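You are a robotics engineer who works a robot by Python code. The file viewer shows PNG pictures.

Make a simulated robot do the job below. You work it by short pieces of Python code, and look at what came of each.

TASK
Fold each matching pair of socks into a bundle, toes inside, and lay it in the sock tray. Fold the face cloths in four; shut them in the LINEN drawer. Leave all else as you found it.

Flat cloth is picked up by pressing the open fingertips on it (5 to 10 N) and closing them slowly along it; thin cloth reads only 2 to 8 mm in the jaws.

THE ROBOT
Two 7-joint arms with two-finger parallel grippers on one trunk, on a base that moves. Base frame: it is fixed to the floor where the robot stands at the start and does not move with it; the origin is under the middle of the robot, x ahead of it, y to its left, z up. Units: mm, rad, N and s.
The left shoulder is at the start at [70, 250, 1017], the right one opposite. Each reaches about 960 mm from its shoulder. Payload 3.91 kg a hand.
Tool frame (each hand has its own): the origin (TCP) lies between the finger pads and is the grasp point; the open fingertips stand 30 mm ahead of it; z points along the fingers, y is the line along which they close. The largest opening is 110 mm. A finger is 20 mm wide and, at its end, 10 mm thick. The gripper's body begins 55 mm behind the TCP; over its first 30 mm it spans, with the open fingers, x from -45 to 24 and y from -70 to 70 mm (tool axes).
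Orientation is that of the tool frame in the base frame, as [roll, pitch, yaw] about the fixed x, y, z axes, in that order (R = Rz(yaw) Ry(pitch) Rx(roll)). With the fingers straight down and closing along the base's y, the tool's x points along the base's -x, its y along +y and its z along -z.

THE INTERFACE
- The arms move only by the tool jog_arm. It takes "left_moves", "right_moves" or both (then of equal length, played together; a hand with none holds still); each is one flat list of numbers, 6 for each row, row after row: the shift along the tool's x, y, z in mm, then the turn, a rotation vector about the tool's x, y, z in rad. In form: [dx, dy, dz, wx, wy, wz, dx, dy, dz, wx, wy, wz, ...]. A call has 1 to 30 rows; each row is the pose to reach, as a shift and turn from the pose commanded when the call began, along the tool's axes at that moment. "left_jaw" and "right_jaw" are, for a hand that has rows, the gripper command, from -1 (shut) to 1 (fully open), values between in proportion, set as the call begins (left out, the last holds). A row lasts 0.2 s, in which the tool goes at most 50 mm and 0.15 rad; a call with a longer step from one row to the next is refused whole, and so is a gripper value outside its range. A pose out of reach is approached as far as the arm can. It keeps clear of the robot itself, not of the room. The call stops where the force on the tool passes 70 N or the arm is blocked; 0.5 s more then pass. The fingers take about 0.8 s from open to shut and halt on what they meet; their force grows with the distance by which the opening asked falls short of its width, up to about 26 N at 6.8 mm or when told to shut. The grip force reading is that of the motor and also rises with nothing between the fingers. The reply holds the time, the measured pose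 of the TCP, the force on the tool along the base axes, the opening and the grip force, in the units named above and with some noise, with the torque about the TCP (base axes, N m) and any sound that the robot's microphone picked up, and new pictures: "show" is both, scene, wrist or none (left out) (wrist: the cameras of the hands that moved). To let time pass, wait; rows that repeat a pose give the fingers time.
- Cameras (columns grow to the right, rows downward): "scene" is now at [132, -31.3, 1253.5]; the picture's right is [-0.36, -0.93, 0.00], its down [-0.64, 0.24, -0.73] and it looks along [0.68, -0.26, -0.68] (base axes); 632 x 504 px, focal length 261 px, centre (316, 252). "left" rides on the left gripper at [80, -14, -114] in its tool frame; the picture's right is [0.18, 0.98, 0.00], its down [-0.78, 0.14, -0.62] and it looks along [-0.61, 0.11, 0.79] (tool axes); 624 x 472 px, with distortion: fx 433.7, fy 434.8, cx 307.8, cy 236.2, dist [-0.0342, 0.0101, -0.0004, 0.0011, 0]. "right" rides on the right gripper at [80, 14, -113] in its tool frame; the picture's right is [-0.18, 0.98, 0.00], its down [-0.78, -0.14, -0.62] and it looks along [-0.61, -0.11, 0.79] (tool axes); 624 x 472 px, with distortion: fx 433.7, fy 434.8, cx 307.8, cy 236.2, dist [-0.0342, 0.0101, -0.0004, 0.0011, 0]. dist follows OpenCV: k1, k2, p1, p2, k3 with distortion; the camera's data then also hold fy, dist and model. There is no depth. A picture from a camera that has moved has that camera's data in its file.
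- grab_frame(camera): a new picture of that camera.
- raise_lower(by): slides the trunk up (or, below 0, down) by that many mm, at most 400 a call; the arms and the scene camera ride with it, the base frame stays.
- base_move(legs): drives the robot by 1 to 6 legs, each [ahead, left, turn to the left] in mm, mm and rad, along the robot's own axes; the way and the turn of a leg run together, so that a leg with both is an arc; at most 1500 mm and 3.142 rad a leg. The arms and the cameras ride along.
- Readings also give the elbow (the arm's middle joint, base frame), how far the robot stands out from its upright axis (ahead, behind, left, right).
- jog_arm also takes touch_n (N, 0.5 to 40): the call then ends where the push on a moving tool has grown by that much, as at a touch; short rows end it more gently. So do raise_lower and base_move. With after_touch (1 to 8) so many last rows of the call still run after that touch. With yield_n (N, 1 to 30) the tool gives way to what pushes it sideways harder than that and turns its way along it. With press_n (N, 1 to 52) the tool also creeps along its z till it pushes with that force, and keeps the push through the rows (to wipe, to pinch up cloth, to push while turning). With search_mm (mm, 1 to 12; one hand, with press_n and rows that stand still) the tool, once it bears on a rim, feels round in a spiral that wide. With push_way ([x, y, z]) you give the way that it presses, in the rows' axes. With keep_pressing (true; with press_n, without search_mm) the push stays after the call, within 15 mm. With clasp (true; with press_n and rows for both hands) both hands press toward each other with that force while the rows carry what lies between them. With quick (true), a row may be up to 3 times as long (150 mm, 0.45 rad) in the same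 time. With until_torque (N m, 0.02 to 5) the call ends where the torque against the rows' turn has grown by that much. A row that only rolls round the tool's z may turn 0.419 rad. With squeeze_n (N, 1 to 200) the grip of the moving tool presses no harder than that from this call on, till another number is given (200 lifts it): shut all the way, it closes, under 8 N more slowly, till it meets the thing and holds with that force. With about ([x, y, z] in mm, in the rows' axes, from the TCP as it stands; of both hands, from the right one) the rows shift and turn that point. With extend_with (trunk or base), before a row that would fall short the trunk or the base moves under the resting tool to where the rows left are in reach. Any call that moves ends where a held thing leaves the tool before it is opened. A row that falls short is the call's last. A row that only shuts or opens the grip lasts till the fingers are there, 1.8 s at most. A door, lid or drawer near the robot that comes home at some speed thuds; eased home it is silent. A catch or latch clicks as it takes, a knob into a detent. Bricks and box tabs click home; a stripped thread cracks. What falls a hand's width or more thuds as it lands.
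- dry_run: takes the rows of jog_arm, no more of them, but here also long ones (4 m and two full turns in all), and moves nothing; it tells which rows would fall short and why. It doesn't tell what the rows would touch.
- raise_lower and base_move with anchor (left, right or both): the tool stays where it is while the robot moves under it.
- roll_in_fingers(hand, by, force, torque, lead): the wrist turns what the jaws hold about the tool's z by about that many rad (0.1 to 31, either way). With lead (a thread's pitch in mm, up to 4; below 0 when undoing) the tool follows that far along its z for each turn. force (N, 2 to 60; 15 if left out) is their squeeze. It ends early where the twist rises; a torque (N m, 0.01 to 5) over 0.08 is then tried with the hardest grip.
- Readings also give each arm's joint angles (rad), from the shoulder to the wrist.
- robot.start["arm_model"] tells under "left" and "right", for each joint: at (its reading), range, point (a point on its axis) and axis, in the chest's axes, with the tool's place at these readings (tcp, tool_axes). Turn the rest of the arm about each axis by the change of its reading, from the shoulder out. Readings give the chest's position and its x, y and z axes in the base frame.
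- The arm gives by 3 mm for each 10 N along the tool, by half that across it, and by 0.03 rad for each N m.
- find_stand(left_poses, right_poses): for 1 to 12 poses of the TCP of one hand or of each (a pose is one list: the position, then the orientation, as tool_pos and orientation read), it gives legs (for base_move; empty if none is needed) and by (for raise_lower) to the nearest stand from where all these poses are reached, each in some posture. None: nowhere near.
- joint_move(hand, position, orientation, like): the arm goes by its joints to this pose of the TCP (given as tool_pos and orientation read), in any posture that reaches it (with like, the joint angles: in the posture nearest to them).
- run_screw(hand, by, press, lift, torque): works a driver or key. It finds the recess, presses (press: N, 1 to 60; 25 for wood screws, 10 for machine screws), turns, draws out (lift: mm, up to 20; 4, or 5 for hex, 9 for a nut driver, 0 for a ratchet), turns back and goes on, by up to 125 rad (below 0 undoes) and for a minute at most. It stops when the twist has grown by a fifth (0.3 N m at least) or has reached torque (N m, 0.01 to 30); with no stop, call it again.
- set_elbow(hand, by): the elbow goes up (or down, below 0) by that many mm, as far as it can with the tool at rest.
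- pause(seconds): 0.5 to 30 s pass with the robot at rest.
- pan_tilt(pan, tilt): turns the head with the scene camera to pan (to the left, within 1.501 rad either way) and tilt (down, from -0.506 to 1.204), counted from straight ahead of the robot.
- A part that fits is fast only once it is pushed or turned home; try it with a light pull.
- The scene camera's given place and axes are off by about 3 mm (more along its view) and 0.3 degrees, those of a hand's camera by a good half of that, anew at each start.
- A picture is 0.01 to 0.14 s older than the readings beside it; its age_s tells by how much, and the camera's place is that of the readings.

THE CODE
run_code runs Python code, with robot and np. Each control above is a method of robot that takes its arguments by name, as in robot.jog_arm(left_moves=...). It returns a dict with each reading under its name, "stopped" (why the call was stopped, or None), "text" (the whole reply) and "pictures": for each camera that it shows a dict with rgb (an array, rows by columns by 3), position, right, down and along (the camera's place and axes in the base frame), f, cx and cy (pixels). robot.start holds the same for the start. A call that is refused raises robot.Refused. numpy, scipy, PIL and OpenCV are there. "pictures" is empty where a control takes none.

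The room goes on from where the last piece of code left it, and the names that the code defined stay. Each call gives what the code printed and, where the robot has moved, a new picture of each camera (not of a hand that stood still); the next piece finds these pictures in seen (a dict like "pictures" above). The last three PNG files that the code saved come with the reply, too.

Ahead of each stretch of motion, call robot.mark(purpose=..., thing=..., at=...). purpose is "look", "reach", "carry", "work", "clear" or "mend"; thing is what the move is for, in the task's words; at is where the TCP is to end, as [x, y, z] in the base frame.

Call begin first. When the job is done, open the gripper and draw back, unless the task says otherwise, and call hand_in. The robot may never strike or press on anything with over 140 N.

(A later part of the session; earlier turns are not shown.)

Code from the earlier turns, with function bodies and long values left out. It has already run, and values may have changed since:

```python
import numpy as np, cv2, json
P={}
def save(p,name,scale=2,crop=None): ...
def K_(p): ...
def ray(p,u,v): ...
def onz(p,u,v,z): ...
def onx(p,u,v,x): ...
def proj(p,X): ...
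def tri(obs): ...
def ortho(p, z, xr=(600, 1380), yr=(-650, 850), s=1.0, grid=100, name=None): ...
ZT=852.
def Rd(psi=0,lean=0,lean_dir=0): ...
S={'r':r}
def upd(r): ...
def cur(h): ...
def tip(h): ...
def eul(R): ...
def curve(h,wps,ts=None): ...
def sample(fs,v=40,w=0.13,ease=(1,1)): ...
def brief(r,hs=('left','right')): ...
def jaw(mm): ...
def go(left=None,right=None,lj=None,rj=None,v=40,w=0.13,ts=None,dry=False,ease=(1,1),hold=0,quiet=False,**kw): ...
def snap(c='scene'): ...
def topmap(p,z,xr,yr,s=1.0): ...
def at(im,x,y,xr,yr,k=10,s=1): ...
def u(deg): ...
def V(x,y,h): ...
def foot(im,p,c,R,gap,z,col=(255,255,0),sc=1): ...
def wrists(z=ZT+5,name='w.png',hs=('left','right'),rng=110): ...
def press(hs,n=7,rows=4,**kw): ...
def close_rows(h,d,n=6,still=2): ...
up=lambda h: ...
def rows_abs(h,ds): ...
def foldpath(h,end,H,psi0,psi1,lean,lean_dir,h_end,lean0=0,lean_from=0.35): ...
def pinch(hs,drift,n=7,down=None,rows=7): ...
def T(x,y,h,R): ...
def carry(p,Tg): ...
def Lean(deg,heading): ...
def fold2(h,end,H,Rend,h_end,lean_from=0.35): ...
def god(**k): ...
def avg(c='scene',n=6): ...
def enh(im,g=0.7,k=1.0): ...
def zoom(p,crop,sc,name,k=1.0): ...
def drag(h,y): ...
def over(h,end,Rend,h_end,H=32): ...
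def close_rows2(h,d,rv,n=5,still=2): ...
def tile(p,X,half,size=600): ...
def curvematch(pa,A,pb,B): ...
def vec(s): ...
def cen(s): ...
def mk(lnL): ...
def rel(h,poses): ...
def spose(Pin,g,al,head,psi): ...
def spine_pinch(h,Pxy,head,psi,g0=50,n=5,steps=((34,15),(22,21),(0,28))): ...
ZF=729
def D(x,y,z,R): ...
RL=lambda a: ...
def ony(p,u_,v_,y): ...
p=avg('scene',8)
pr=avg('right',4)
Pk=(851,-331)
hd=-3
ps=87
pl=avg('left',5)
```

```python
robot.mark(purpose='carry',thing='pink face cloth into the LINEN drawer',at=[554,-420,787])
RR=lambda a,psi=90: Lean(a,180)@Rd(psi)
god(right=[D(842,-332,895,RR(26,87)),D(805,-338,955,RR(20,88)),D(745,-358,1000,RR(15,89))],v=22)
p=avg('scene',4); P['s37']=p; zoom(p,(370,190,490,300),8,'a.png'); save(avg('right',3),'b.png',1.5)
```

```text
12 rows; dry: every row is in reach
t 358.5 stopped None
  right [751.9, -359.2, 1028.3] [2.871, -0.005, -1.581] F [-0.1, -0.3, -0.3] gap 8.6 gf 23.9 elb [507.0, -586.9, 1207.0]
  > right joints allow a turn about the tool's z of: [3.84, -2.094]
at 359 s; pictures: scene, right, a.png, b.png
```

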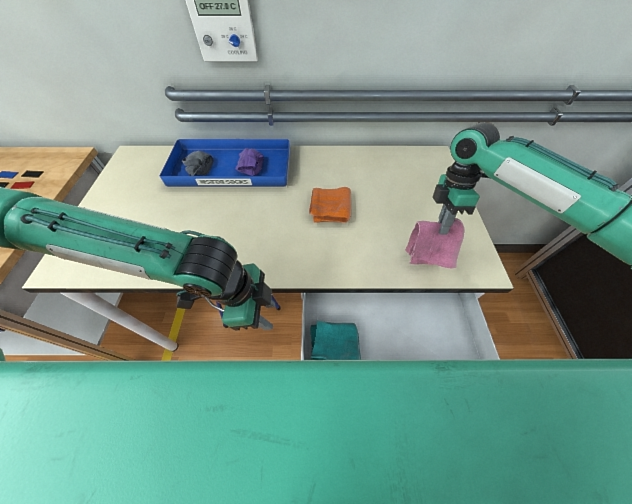

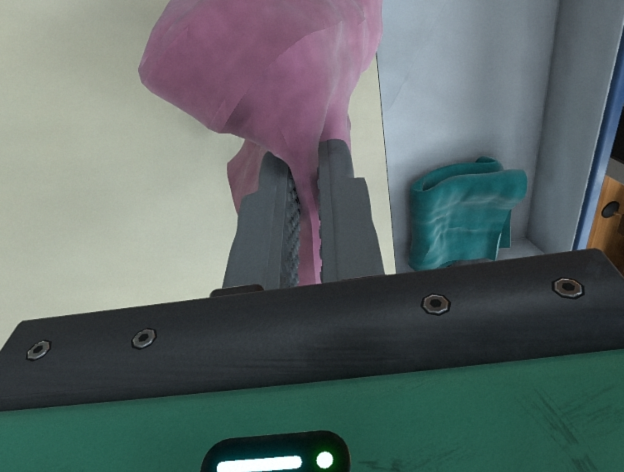

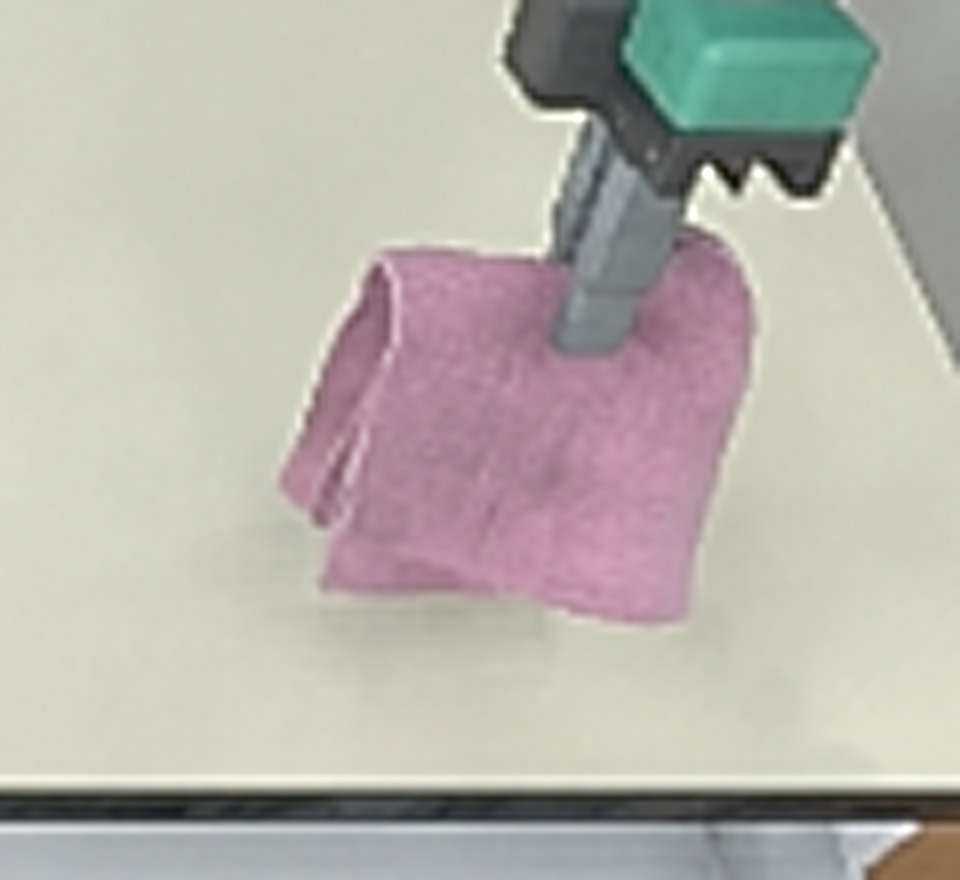

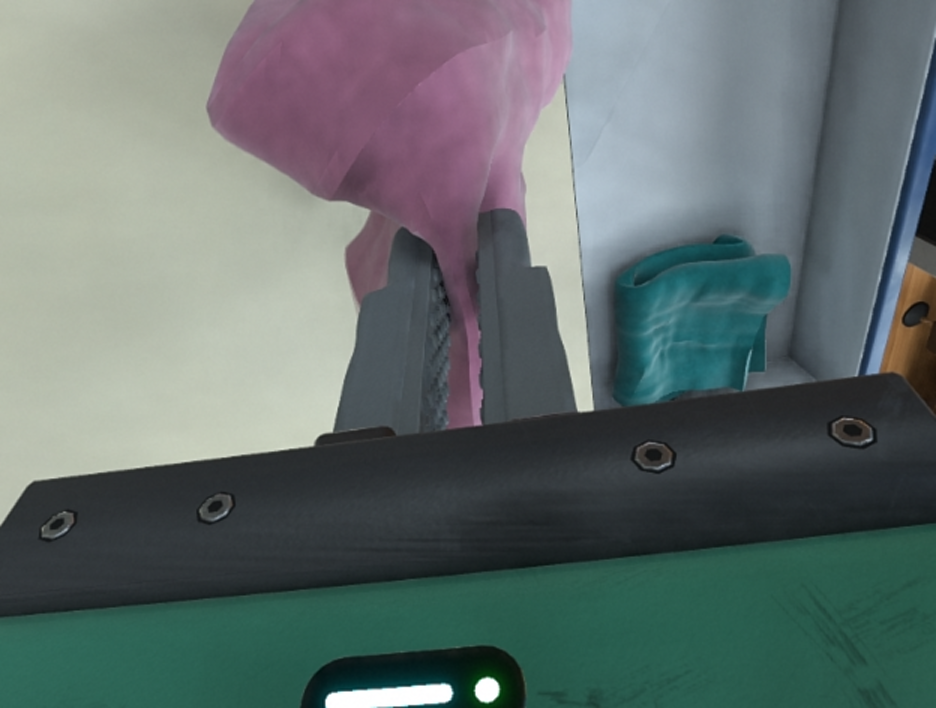

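```python
pr=avg('right',6); P['r37']=pr
zoom(pr,(390,130,550,290),6,'a.png')
print(tip('right'))
p=P['s37']
print(tri([(p,405.2,251.5),(pr,228,167)]))
for nm,(uu,vv) in dict(farL=(405.2,251.5),farL2=(410,255.5),nearL=(410.5,263.5),nearR=(455.5,268),topL=(417.5,221.5),topR=(463,222)).items():
    print(nm,[onx(p,uu,vv,x).round() for x in (720,745,770,790)])
```

```text
[ 743.9 -359.3  999.4]
(array([ 772.7, -309.1,  868.4]), [4.0, 4.0])
farL [array([ 720., -281.,  942.]), array([ 745., -296.,  904.]), array([ 770., -312.,  867.]), array([ 790., -324.,  837.])]
farL2 [array([ 720., -300.,  921.]), array([ 745., -317.,  883.]), array([ 770., -333.,  844.]), array([ 790., -346.,  813.])]
nearL [array([ 720., -314.,  878.]), array([ 745., -332.,  837.]), array([ 770., -349.,  795.]), array([ 790., -363.,  762.])]
nearR [array([ 720., -458.,  852.]), array([ 745., -485.,  809.]), array([ 770., -511.,  766.]), array([ 790., -532.,  731.])]
topL [array([ 720., -274., 1068.]), array([ 745., -289., 1038.]), array([ 770., -304., 1009.]), array([ 790., -316.,  985.])]
topR [array([ 720., -381., 1066.]), array([ 745., -402., 1036.]), array([ 770., -424., 1007.]), array([ 790., -441.,  983.])]
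at 360 s; pictures: a.png
```

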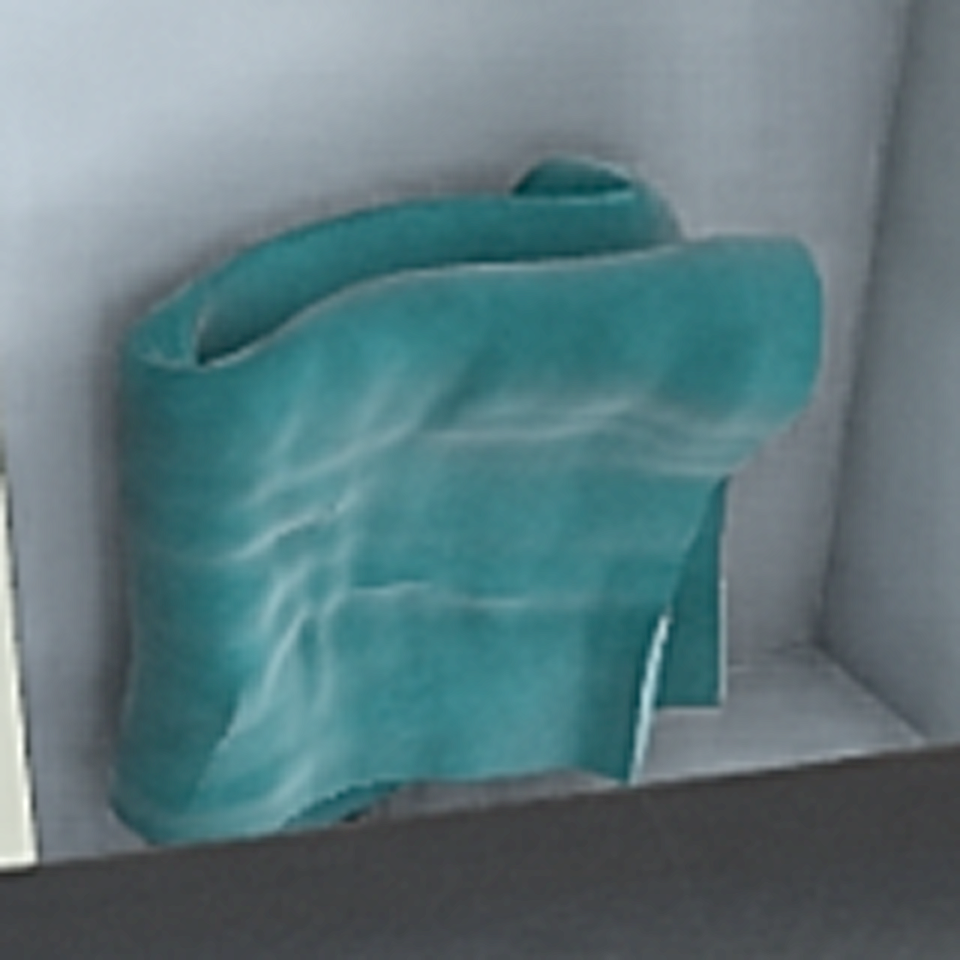

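```python
wp=[D(650,-390,1000,RR(22)),D(545,-410,962,RR(35)),D(468,-414,885,RR(48))]
lay=[D(490,-416,848,RR(40)),D(520,-419,826,RR(25)),D(545,-421,790,RR(10)),D(560,-422,757,RR(0))]
go(right=wp+lay,dry=True)
god(right=wp,v=30)
p=avg('scene',4); P['s38']=p; zoom(p,(380,255,520,365),7,'a.png'); pr=avg('right',4); P['r38']=pr; save(pr,'b.png',1.5); pl=avg('left',4); P['l38']=pl; save(pl,'c.png',1.5)
```

```text
17 rows; dry: every row is in reach
13 rows; dry: every row is in reach
t 363.2 stopped None
  right [490.6, -413.2, 903.3] [2.312, 0.007, -1.574] F [-0.2, -0.5, -0.4] gap 8.6 gf 23.7 elb [386.9, -647.1, 1191.1]
  > right joints allow a turn about the tool's z of: [3.84, -2.094]
at 364 s; pictures: scene, right, a.png, b.png, c.png
```

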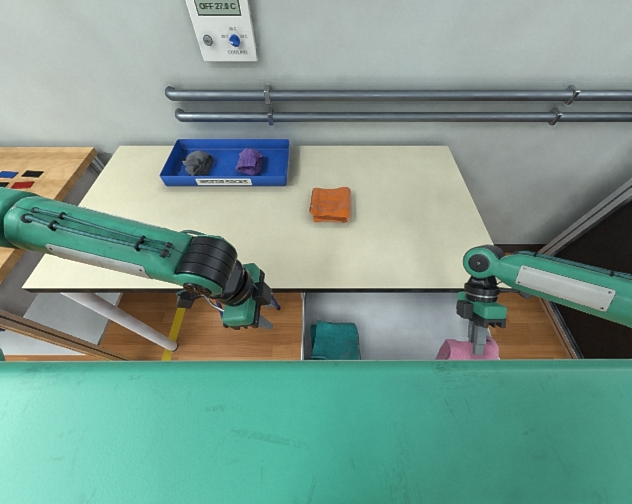

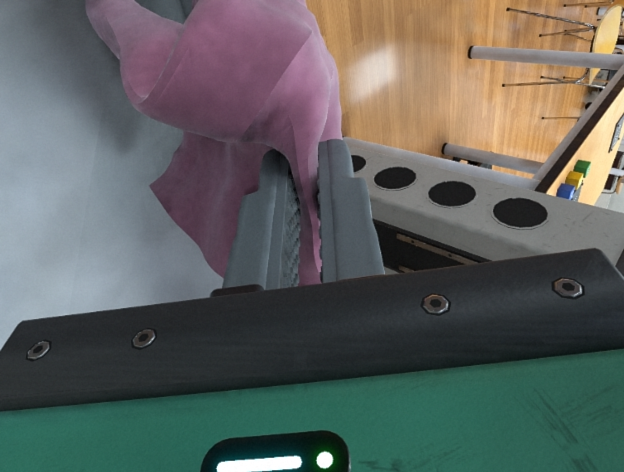

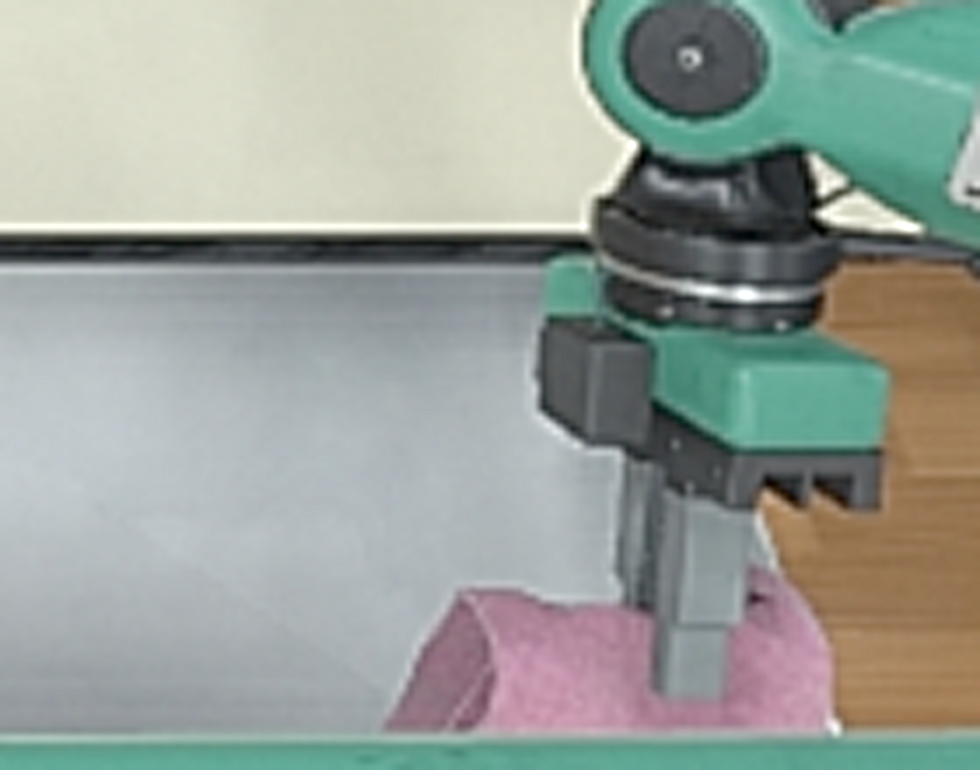

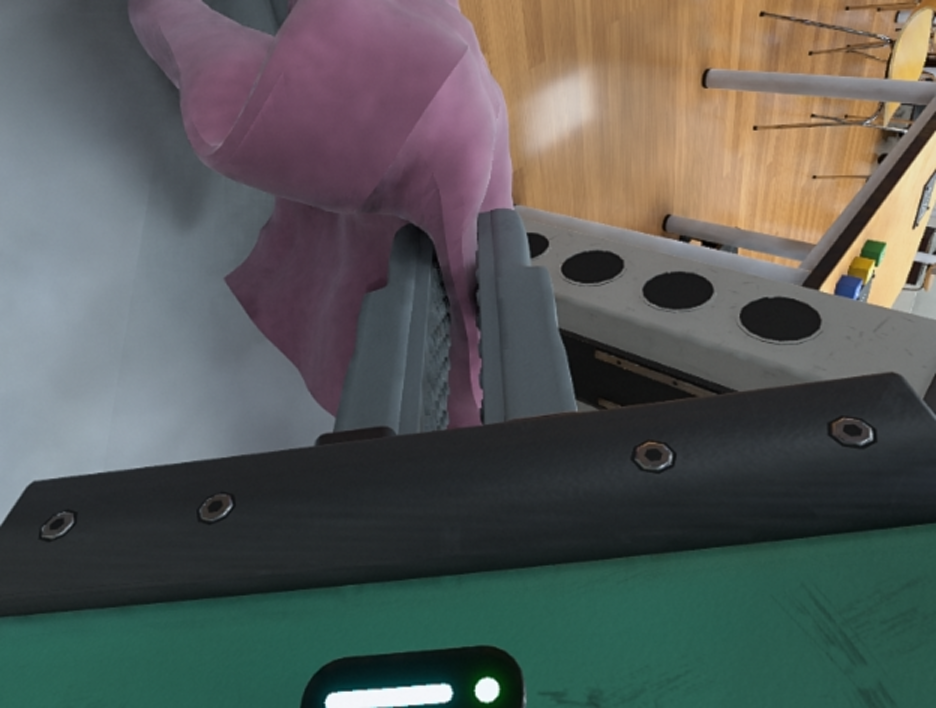

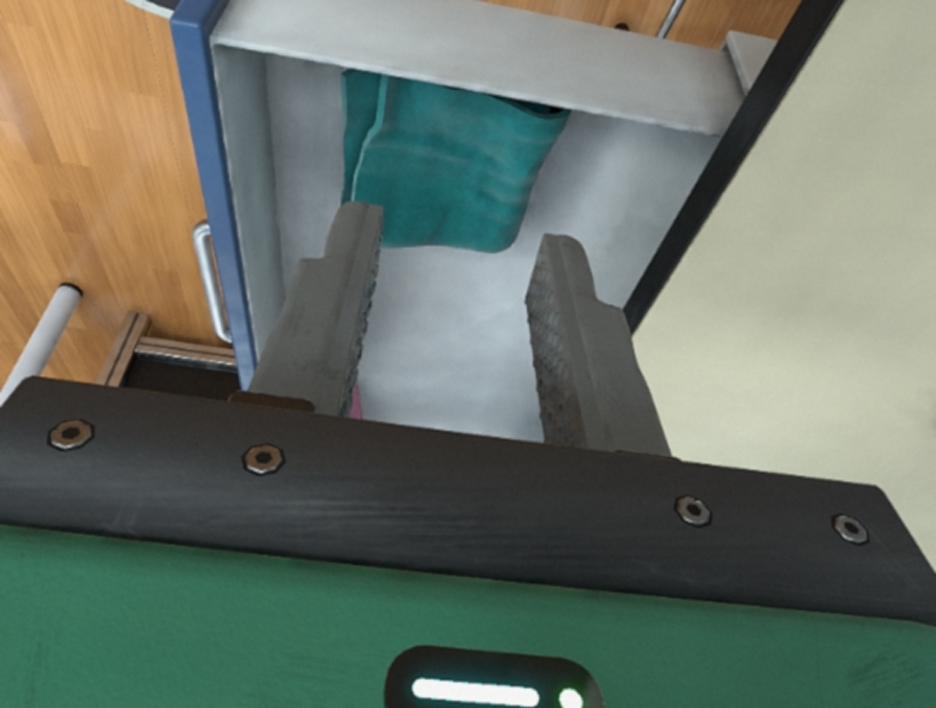

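```python
pr=P['r38']; pl=P['l38']; t=tip('right'); print(t)
X,e=tri([(pr,150,185),(pl,237,258)]); print(X,e,X-t)
for nm,(uu,vv) in dict(farL=(150,185),e2=(183,133),farR=(86,5),farR2=(120,58),mid=(222,275)).items():
    print(nm,[(onz(pr,uu,vv,z)-t).round() for z in (745,760,780,800)])
zoom(pl,(200,230,290,290),10,'a.png')
```

```text
[ 468.5 -413.   883. ]
[ 480.2 -374.5  754.8] [0.2, 0.2] [  11.8   38.5 -128.3]
farL [array([   8.,   43., -138.]), array([  13.,   36., -123.]), array([  21.,   26., -103.]), array([ 28.,  16., -83.])]
e2 [array([ -26.,   24., -138.]), array([ -18.,   18., -123.]), array([  -8.,    9., -103.]), array([  2.,   1., -83.])]
farR [array([  -1.,  -57., -138.]), array([   5.,  -59., -123.]), array([  13.,  -60., -103.]), array([ 21., -62., -83.])]
farR2 [array([  -7.,  -29., -138.]), array([  -0.,  -32., -123.]), array([   8.,  -36., -103.]), array([ 17., -41., -83.])]
mid [array([ -14.,  139., -138.]), array([  -7.,  126., -123.]), array([   2.,  108., -103.]), array([ 11.,  90., -83.])]
at 364 s; pictures: a.png
```

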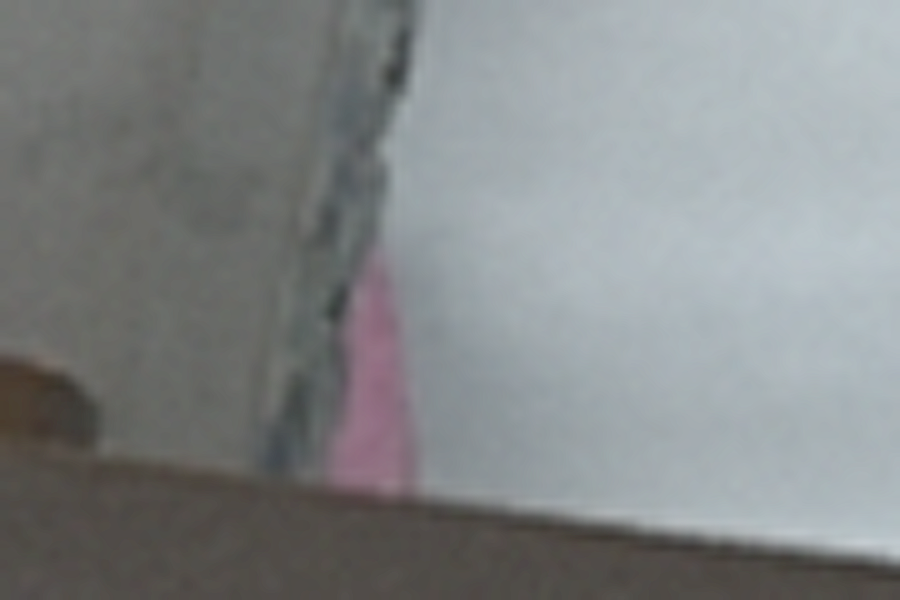

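```python
god(right=[D(466,-415,858,RR(48)),D(480,-417,850,RR(48)),D(503,-419,846,RR(46)),D(526,-420,839,RR(40))],v=14)
pr=avg('right',4); P['r39']=pr; save(pr,'b.png',1.5); pl=avg('left',4); P['l39']=pl; zoom(pl,(200,200,380,300),6,'c.png'); p=avg('scene',4); P['s39']=p; zoom(p,(380,255,520,365),7,'a.png')
```

```text
9 rows; dry: every row is in reach
t 366.3 stopped None
  right [544.8, -419.1, 861.8] [2.439, -0.002, -1.576] F [-0.2, -0.5, -0.4] gap 8.6 gf 24.3 elb [408.9, -631.9, 1172.9]
  > right joints allow a turn about the tool's z of: [3.84, -2.094]
at 366 s; pictures: scene, right, b.png, c.png, a.png
```

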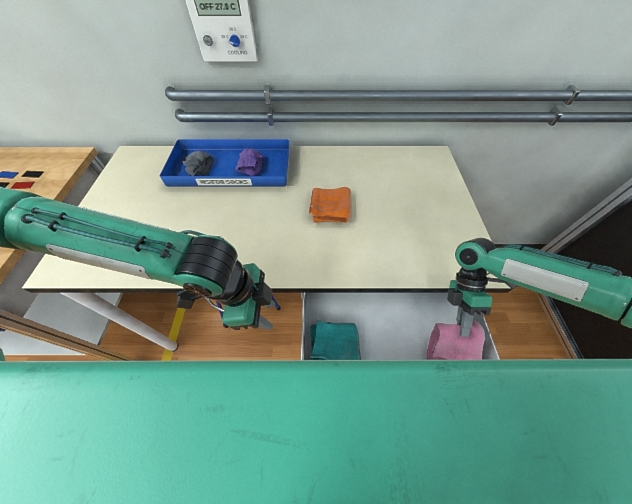

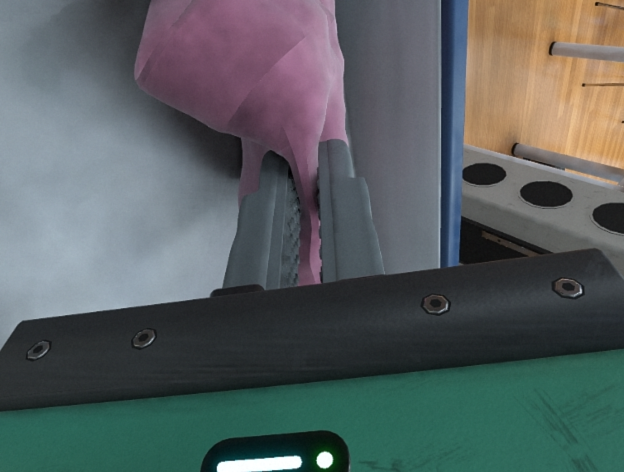

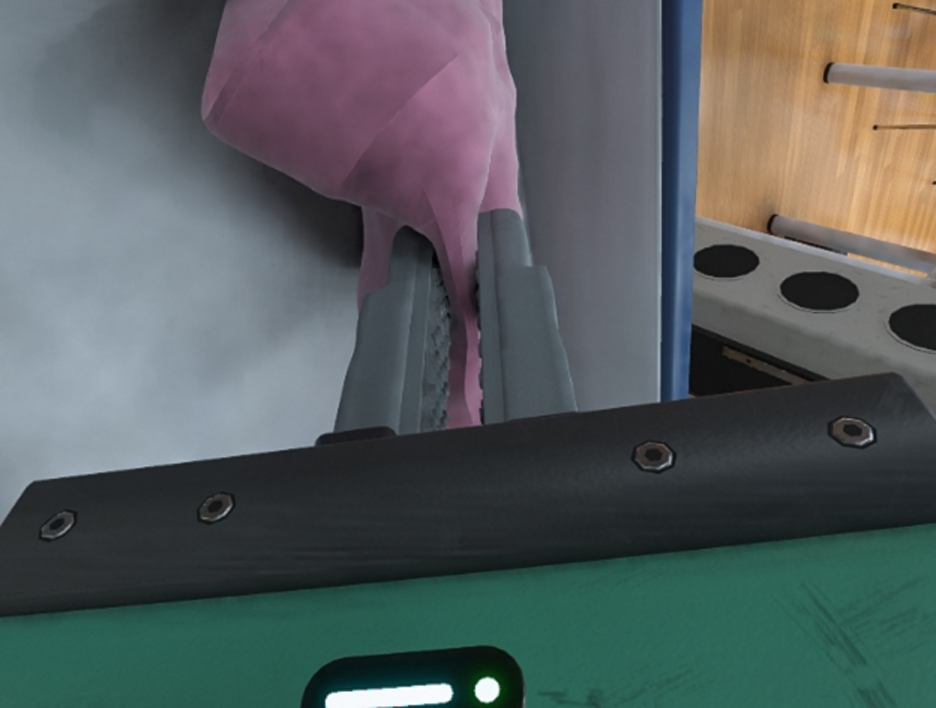

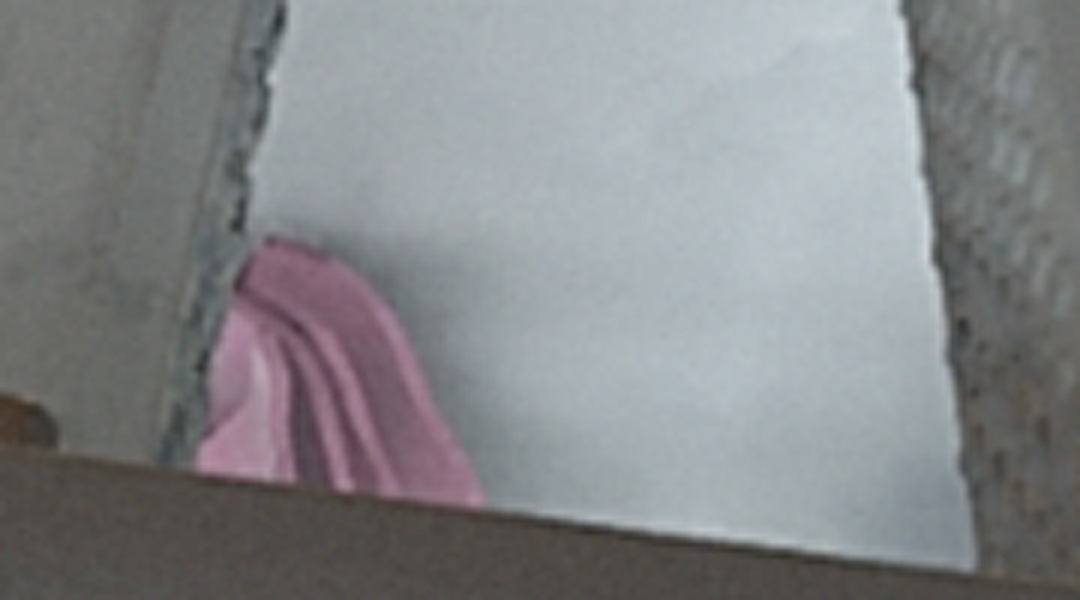

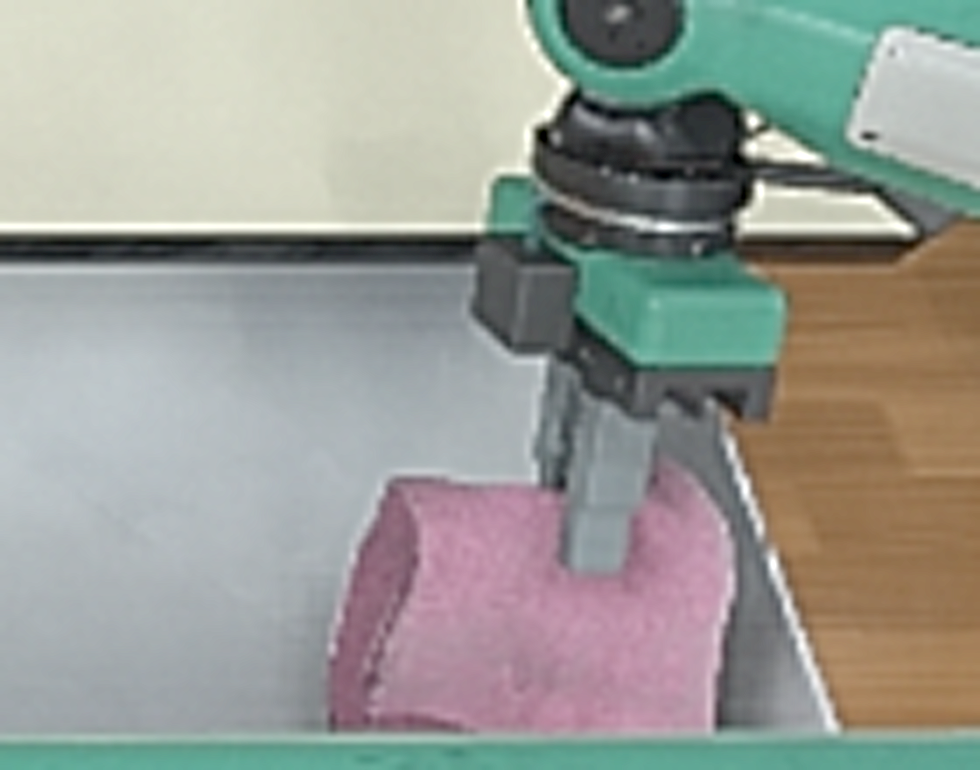

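```python
r=god(right=[D(543,-421,817,RR(19)),D(553,-422,786,RR(7)),D(559,-422,757,RR(0))],v=16)
pr=avg('right',3); P['r40']=pr; save(pr,'a.png',1.5)
if r and not r['stopped']:
    robot.mark(purpose='clear',thing='pink face cloth',at=[560,-385,940])
    R=RR(0)
    r=upd(robot.jog_arm(right_moves=rel('right',[D(562,-422,758,R),D(565,-422,761,R),D(566,-422,768,R),D(566,-422,782,R),D(565,-421,805,R),D(562,-414,840,R),D(560,-402,875,R),D(560,-385,910,R)]),right_jaw=jaw(38)))
    brief(r,('right',))
    pr=avg('right',5); P['r41']=pr; save(pr,'b.png',2); pl=avg('left',4); P['l41']=pl; zoom(pl,(200,200,380,300),6,'c.png'); P['s41']=avg('scene',4)
```

```text
10 rows; dry: every row is in reach
t 368.6 stopped None
  right [559.1, -421.9, 787.1] [3.136, 0.0, -1.569] F [0.0, -0.8, 1.4] gap 8.3 gf 22.6 elb [353.9, -654.0, 1182.9]
  > right joints allow a turn about the tool's z of: [3.84, -2.443]
t 370.9 stopped None
  right [559.3, -385.4, 939.5] [-3.138, 0.0, -1.569] F [-0.1, -0.4, -0.4] gap 38.1 gf 0.1 elb [345.0, -671.2, 1235.0]
  > right joints allow a turn about the tool's z of: [3.665, -2.443]
at 371 s; pictures: scene, right, a.png, b.png, c.png
```

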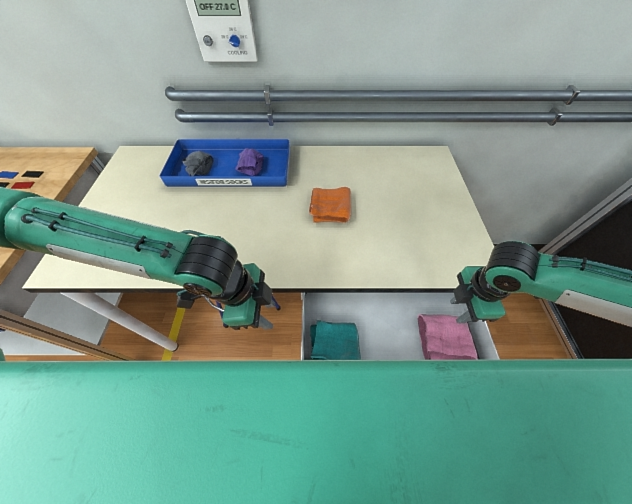

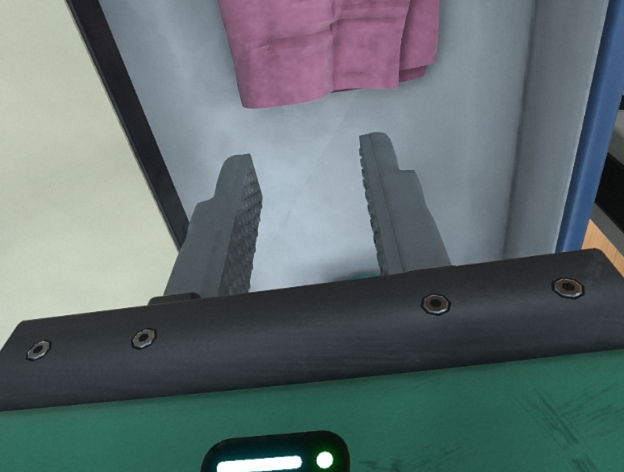

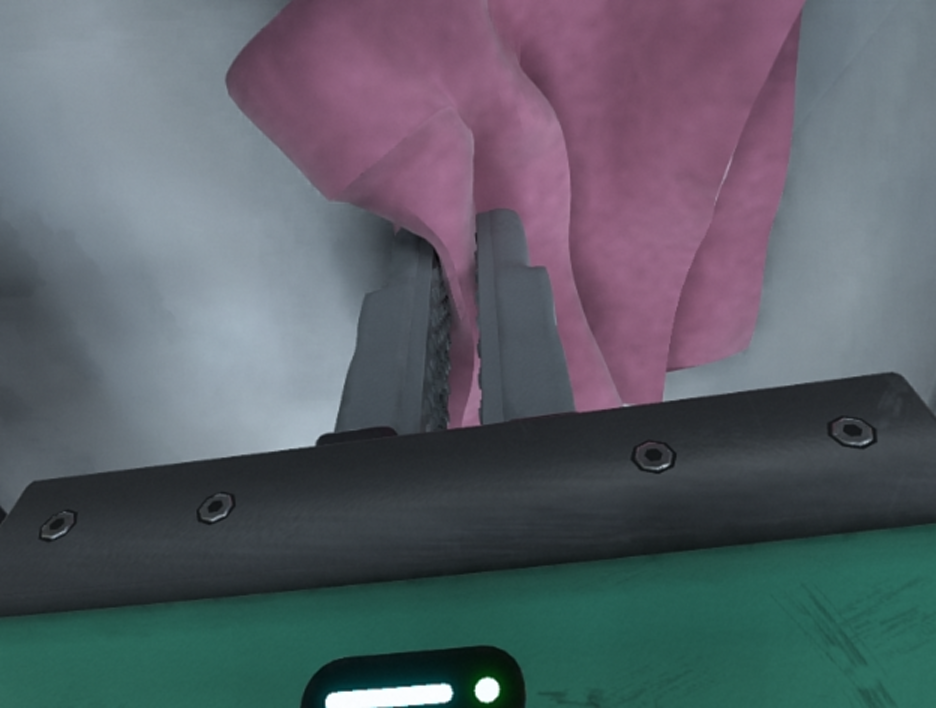

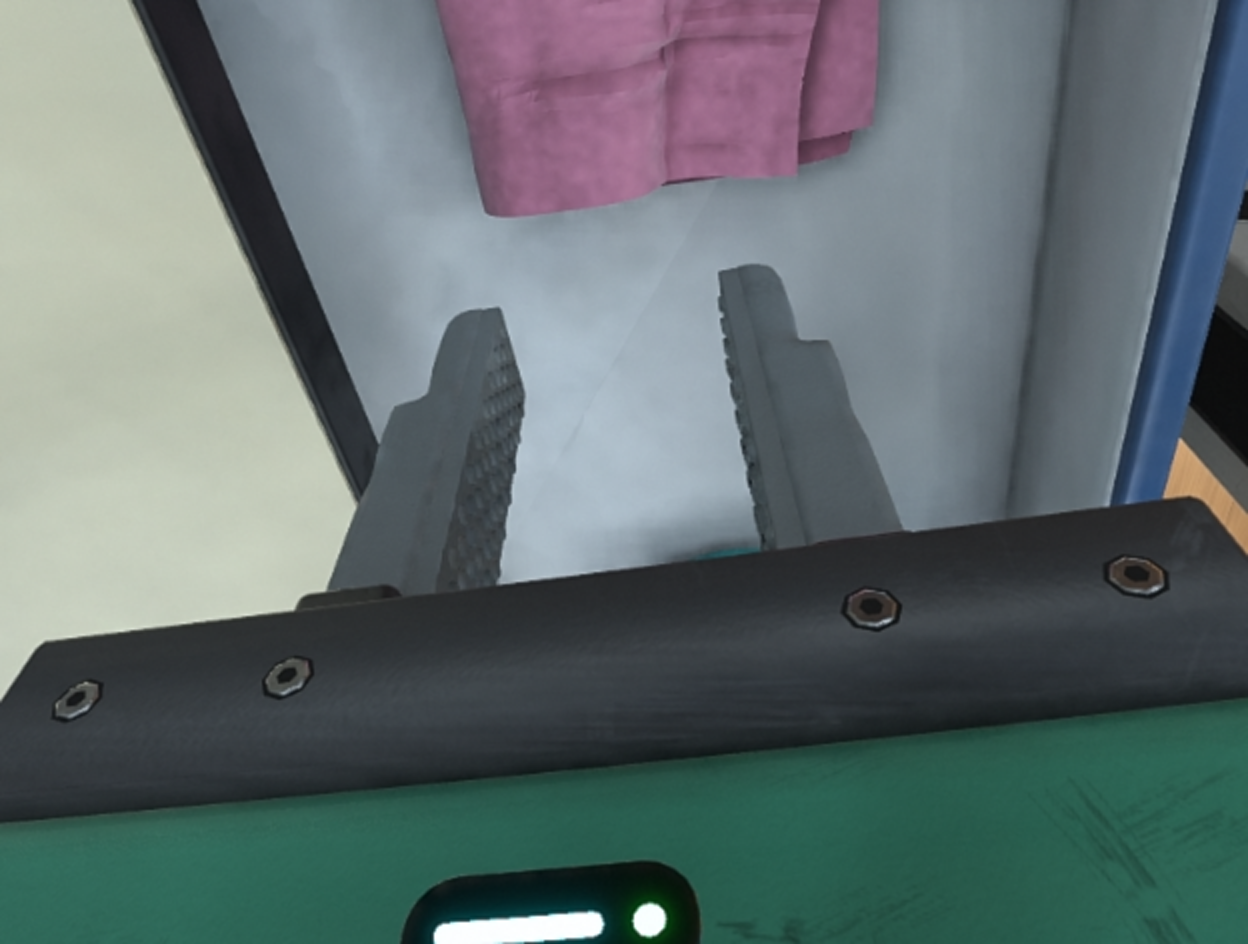

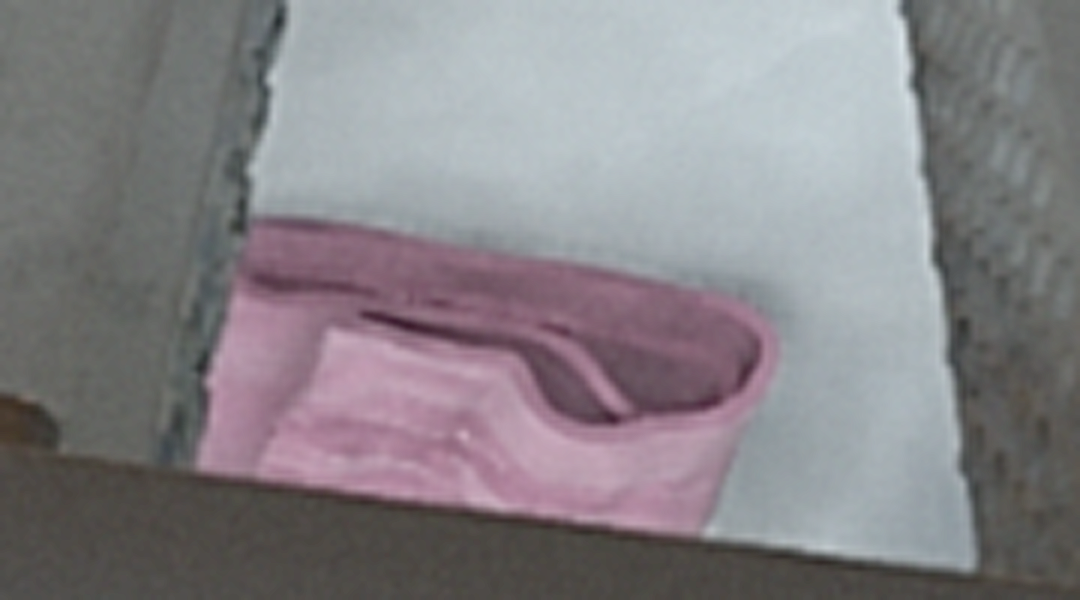

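```python
p=avg('scene',10); P['s41']=p
zoom(p,(295,300,505,365),6,'a.png')
ortho(P['r41'],ZF+15,(400,680),(-480,-200),3,grid=20,name='b.png')
pr=P['r37']
for nm,(uu,vv) in dict(hook_out=(503,169),hook_top=(483,156.5),hook_tip=(476,162),top_end=(527,176),top_end2=(522,169.5),spine=(410,187),tube=(470,162.5),Lcorner=(510,248),Ltop=(495,260)).items():
    print(nm,[onz(pr,uu,vv,z).round() for z in (730,745,760,775)])
pl=P['l41']
for nm,(uu,vv) in dict(bot=(300,246),loopR=(329,257),looptop=(300,272),tl=(254,255),valley=(284,260)).items():
    print(nm,[ony(pl,uu,vv,y).round() for y in (-340,-350,-360)])
```

```text
hook_out [array([ 456., -129.,  730.]), array([ 468., -140.,  745.]), array([ 479., -151.,  760.]), array([ 490., -162.,  775.])]
hook_top [array([ 486., -156.,  730.]), array([ 496., -166.,  745.]), array([ 506., -176.,  760.]), array([ 517., -187.,  775.])]
hook_tip [array([ 495., -151.,  730.]), array([ 505., -162.,  745.]), array([ 515., -172.,  760.]), array([ 525., -183.,  775.])]
top_end [array([ 419., -106.,  730.]), array([ 432., -118.,  745.]), array([ 445., -130.,  760.]), array([ 457., -142.,  775.])]
top_end2 [array([ 428., -118.,  730.]), array([ 440., -130.,  745.]), array([ 453., -142.,  760.]), array([ 465., -153.,  775.])]
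spine [array([ 583., -146.,  730.]), array([ 589., -157.,  745.]), array([ 596., -167.,  760.]), array([ 603., -178.,  775.])]
tube [array([ 503., -153.,  730.]), array([ 513., -164.,  745.]), array([ 523., -174.,  760.]), array([ 532., -184.,  775.])]
Lcorner [array([432.,  12., 730.]), array([444.,  -4., 745.]), array([457., -21., 760.]), array([469., -37., 775.])]
Ltop [array([455.,  26., 730.]), array([467.,   9., 745.]), array([478.,  -8., 760.]), array([490., -25., 775.])]
bot [array([ 569., -340.,  742.]), array([ 570., -350.,  735.]), array([ 571., -360.,  728.])]
loopR [array([ 613., -340.,  754.]), array([ 615., -350.,  747.]), array([ 617., -360.,  740.])]
looptop [array([ 572., -340.,  785.]), array([ 573., -350.,  779.]), array([ 574., -360.,  773.])]
tl [array([ 505., -340.,  768.]), array([ 505., -350.,  761.]), array([ 505., -360.,  755.])]
valley [array([ 548., -340.,  769.]), array([ 549., -350.,  763.]), array([ 549., -360.,  756.])]
at 371 s; pictures: a.png, b.png
```

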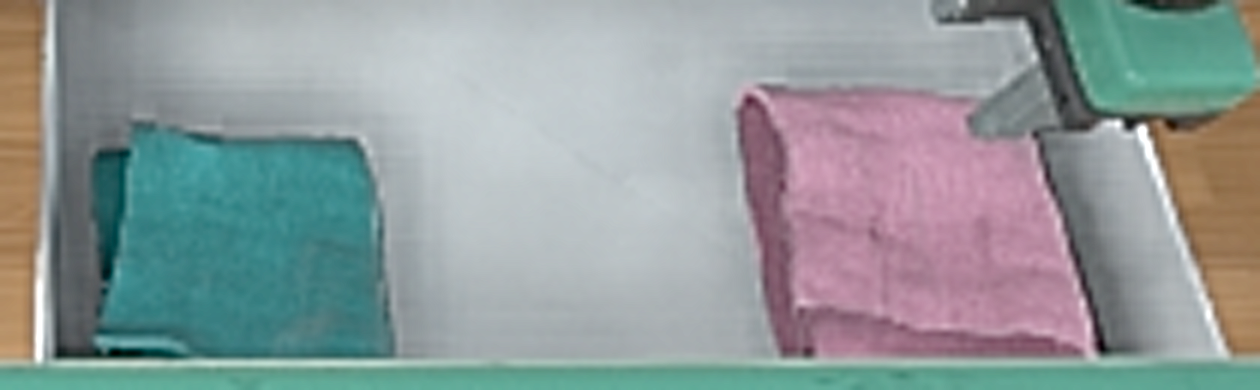

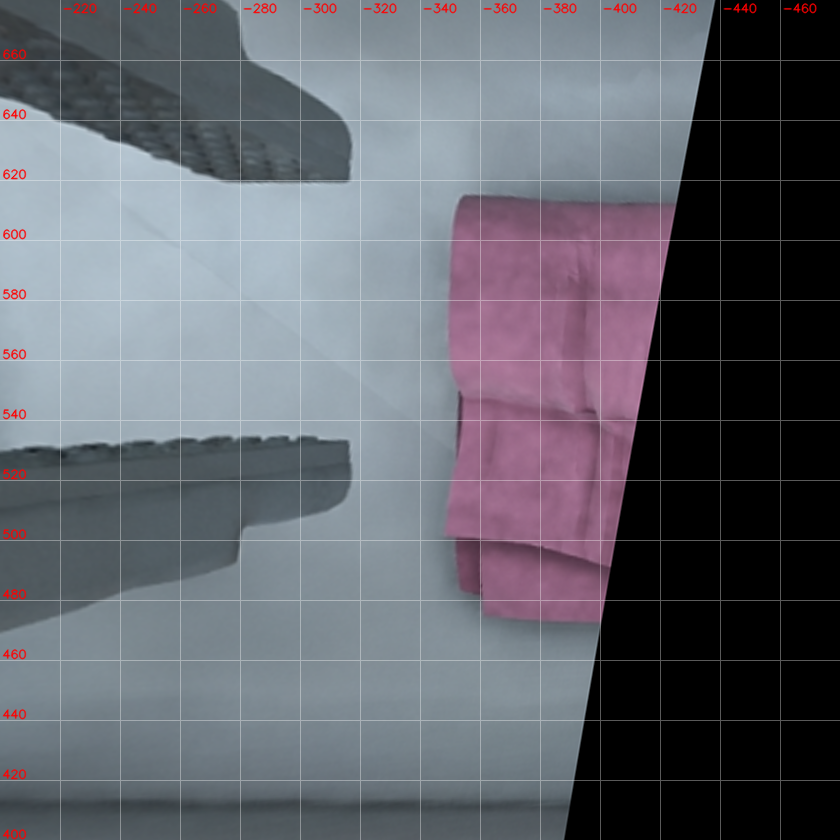

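```python
zoom(P['l34'],(160,0,420,200),5,'a.png'); zoom(P['l41'],(210,30,400,180),6,'b.png'); zoom(P['s41'],(300,312,370,364),16,'c.png')
print(tri([(P['l34'],213,42),(P['l41'],251,83)]))
print(tri([(P['l34'],213,42),(P['r37'],501,233)]))
print(tri([(P['l41'],229,49),(P['r37'],510,248)]))
print(tri([(P['s41'],311.5,356.5),(P['r37'],495,260)]))
```

```text
(array([481. , -68.1, 758.7]), [1.3, 1.3])
(array([481.9, -64.8, 771.5]), [0.1, 0.1])
(array([463.5, -30.7, 769.3]), [0.5, 0.5])
(array([484.8, -23. , 771.1]), [3.0, 3.0])
at 371 s; pictures: a.png, b.png, c.png
```

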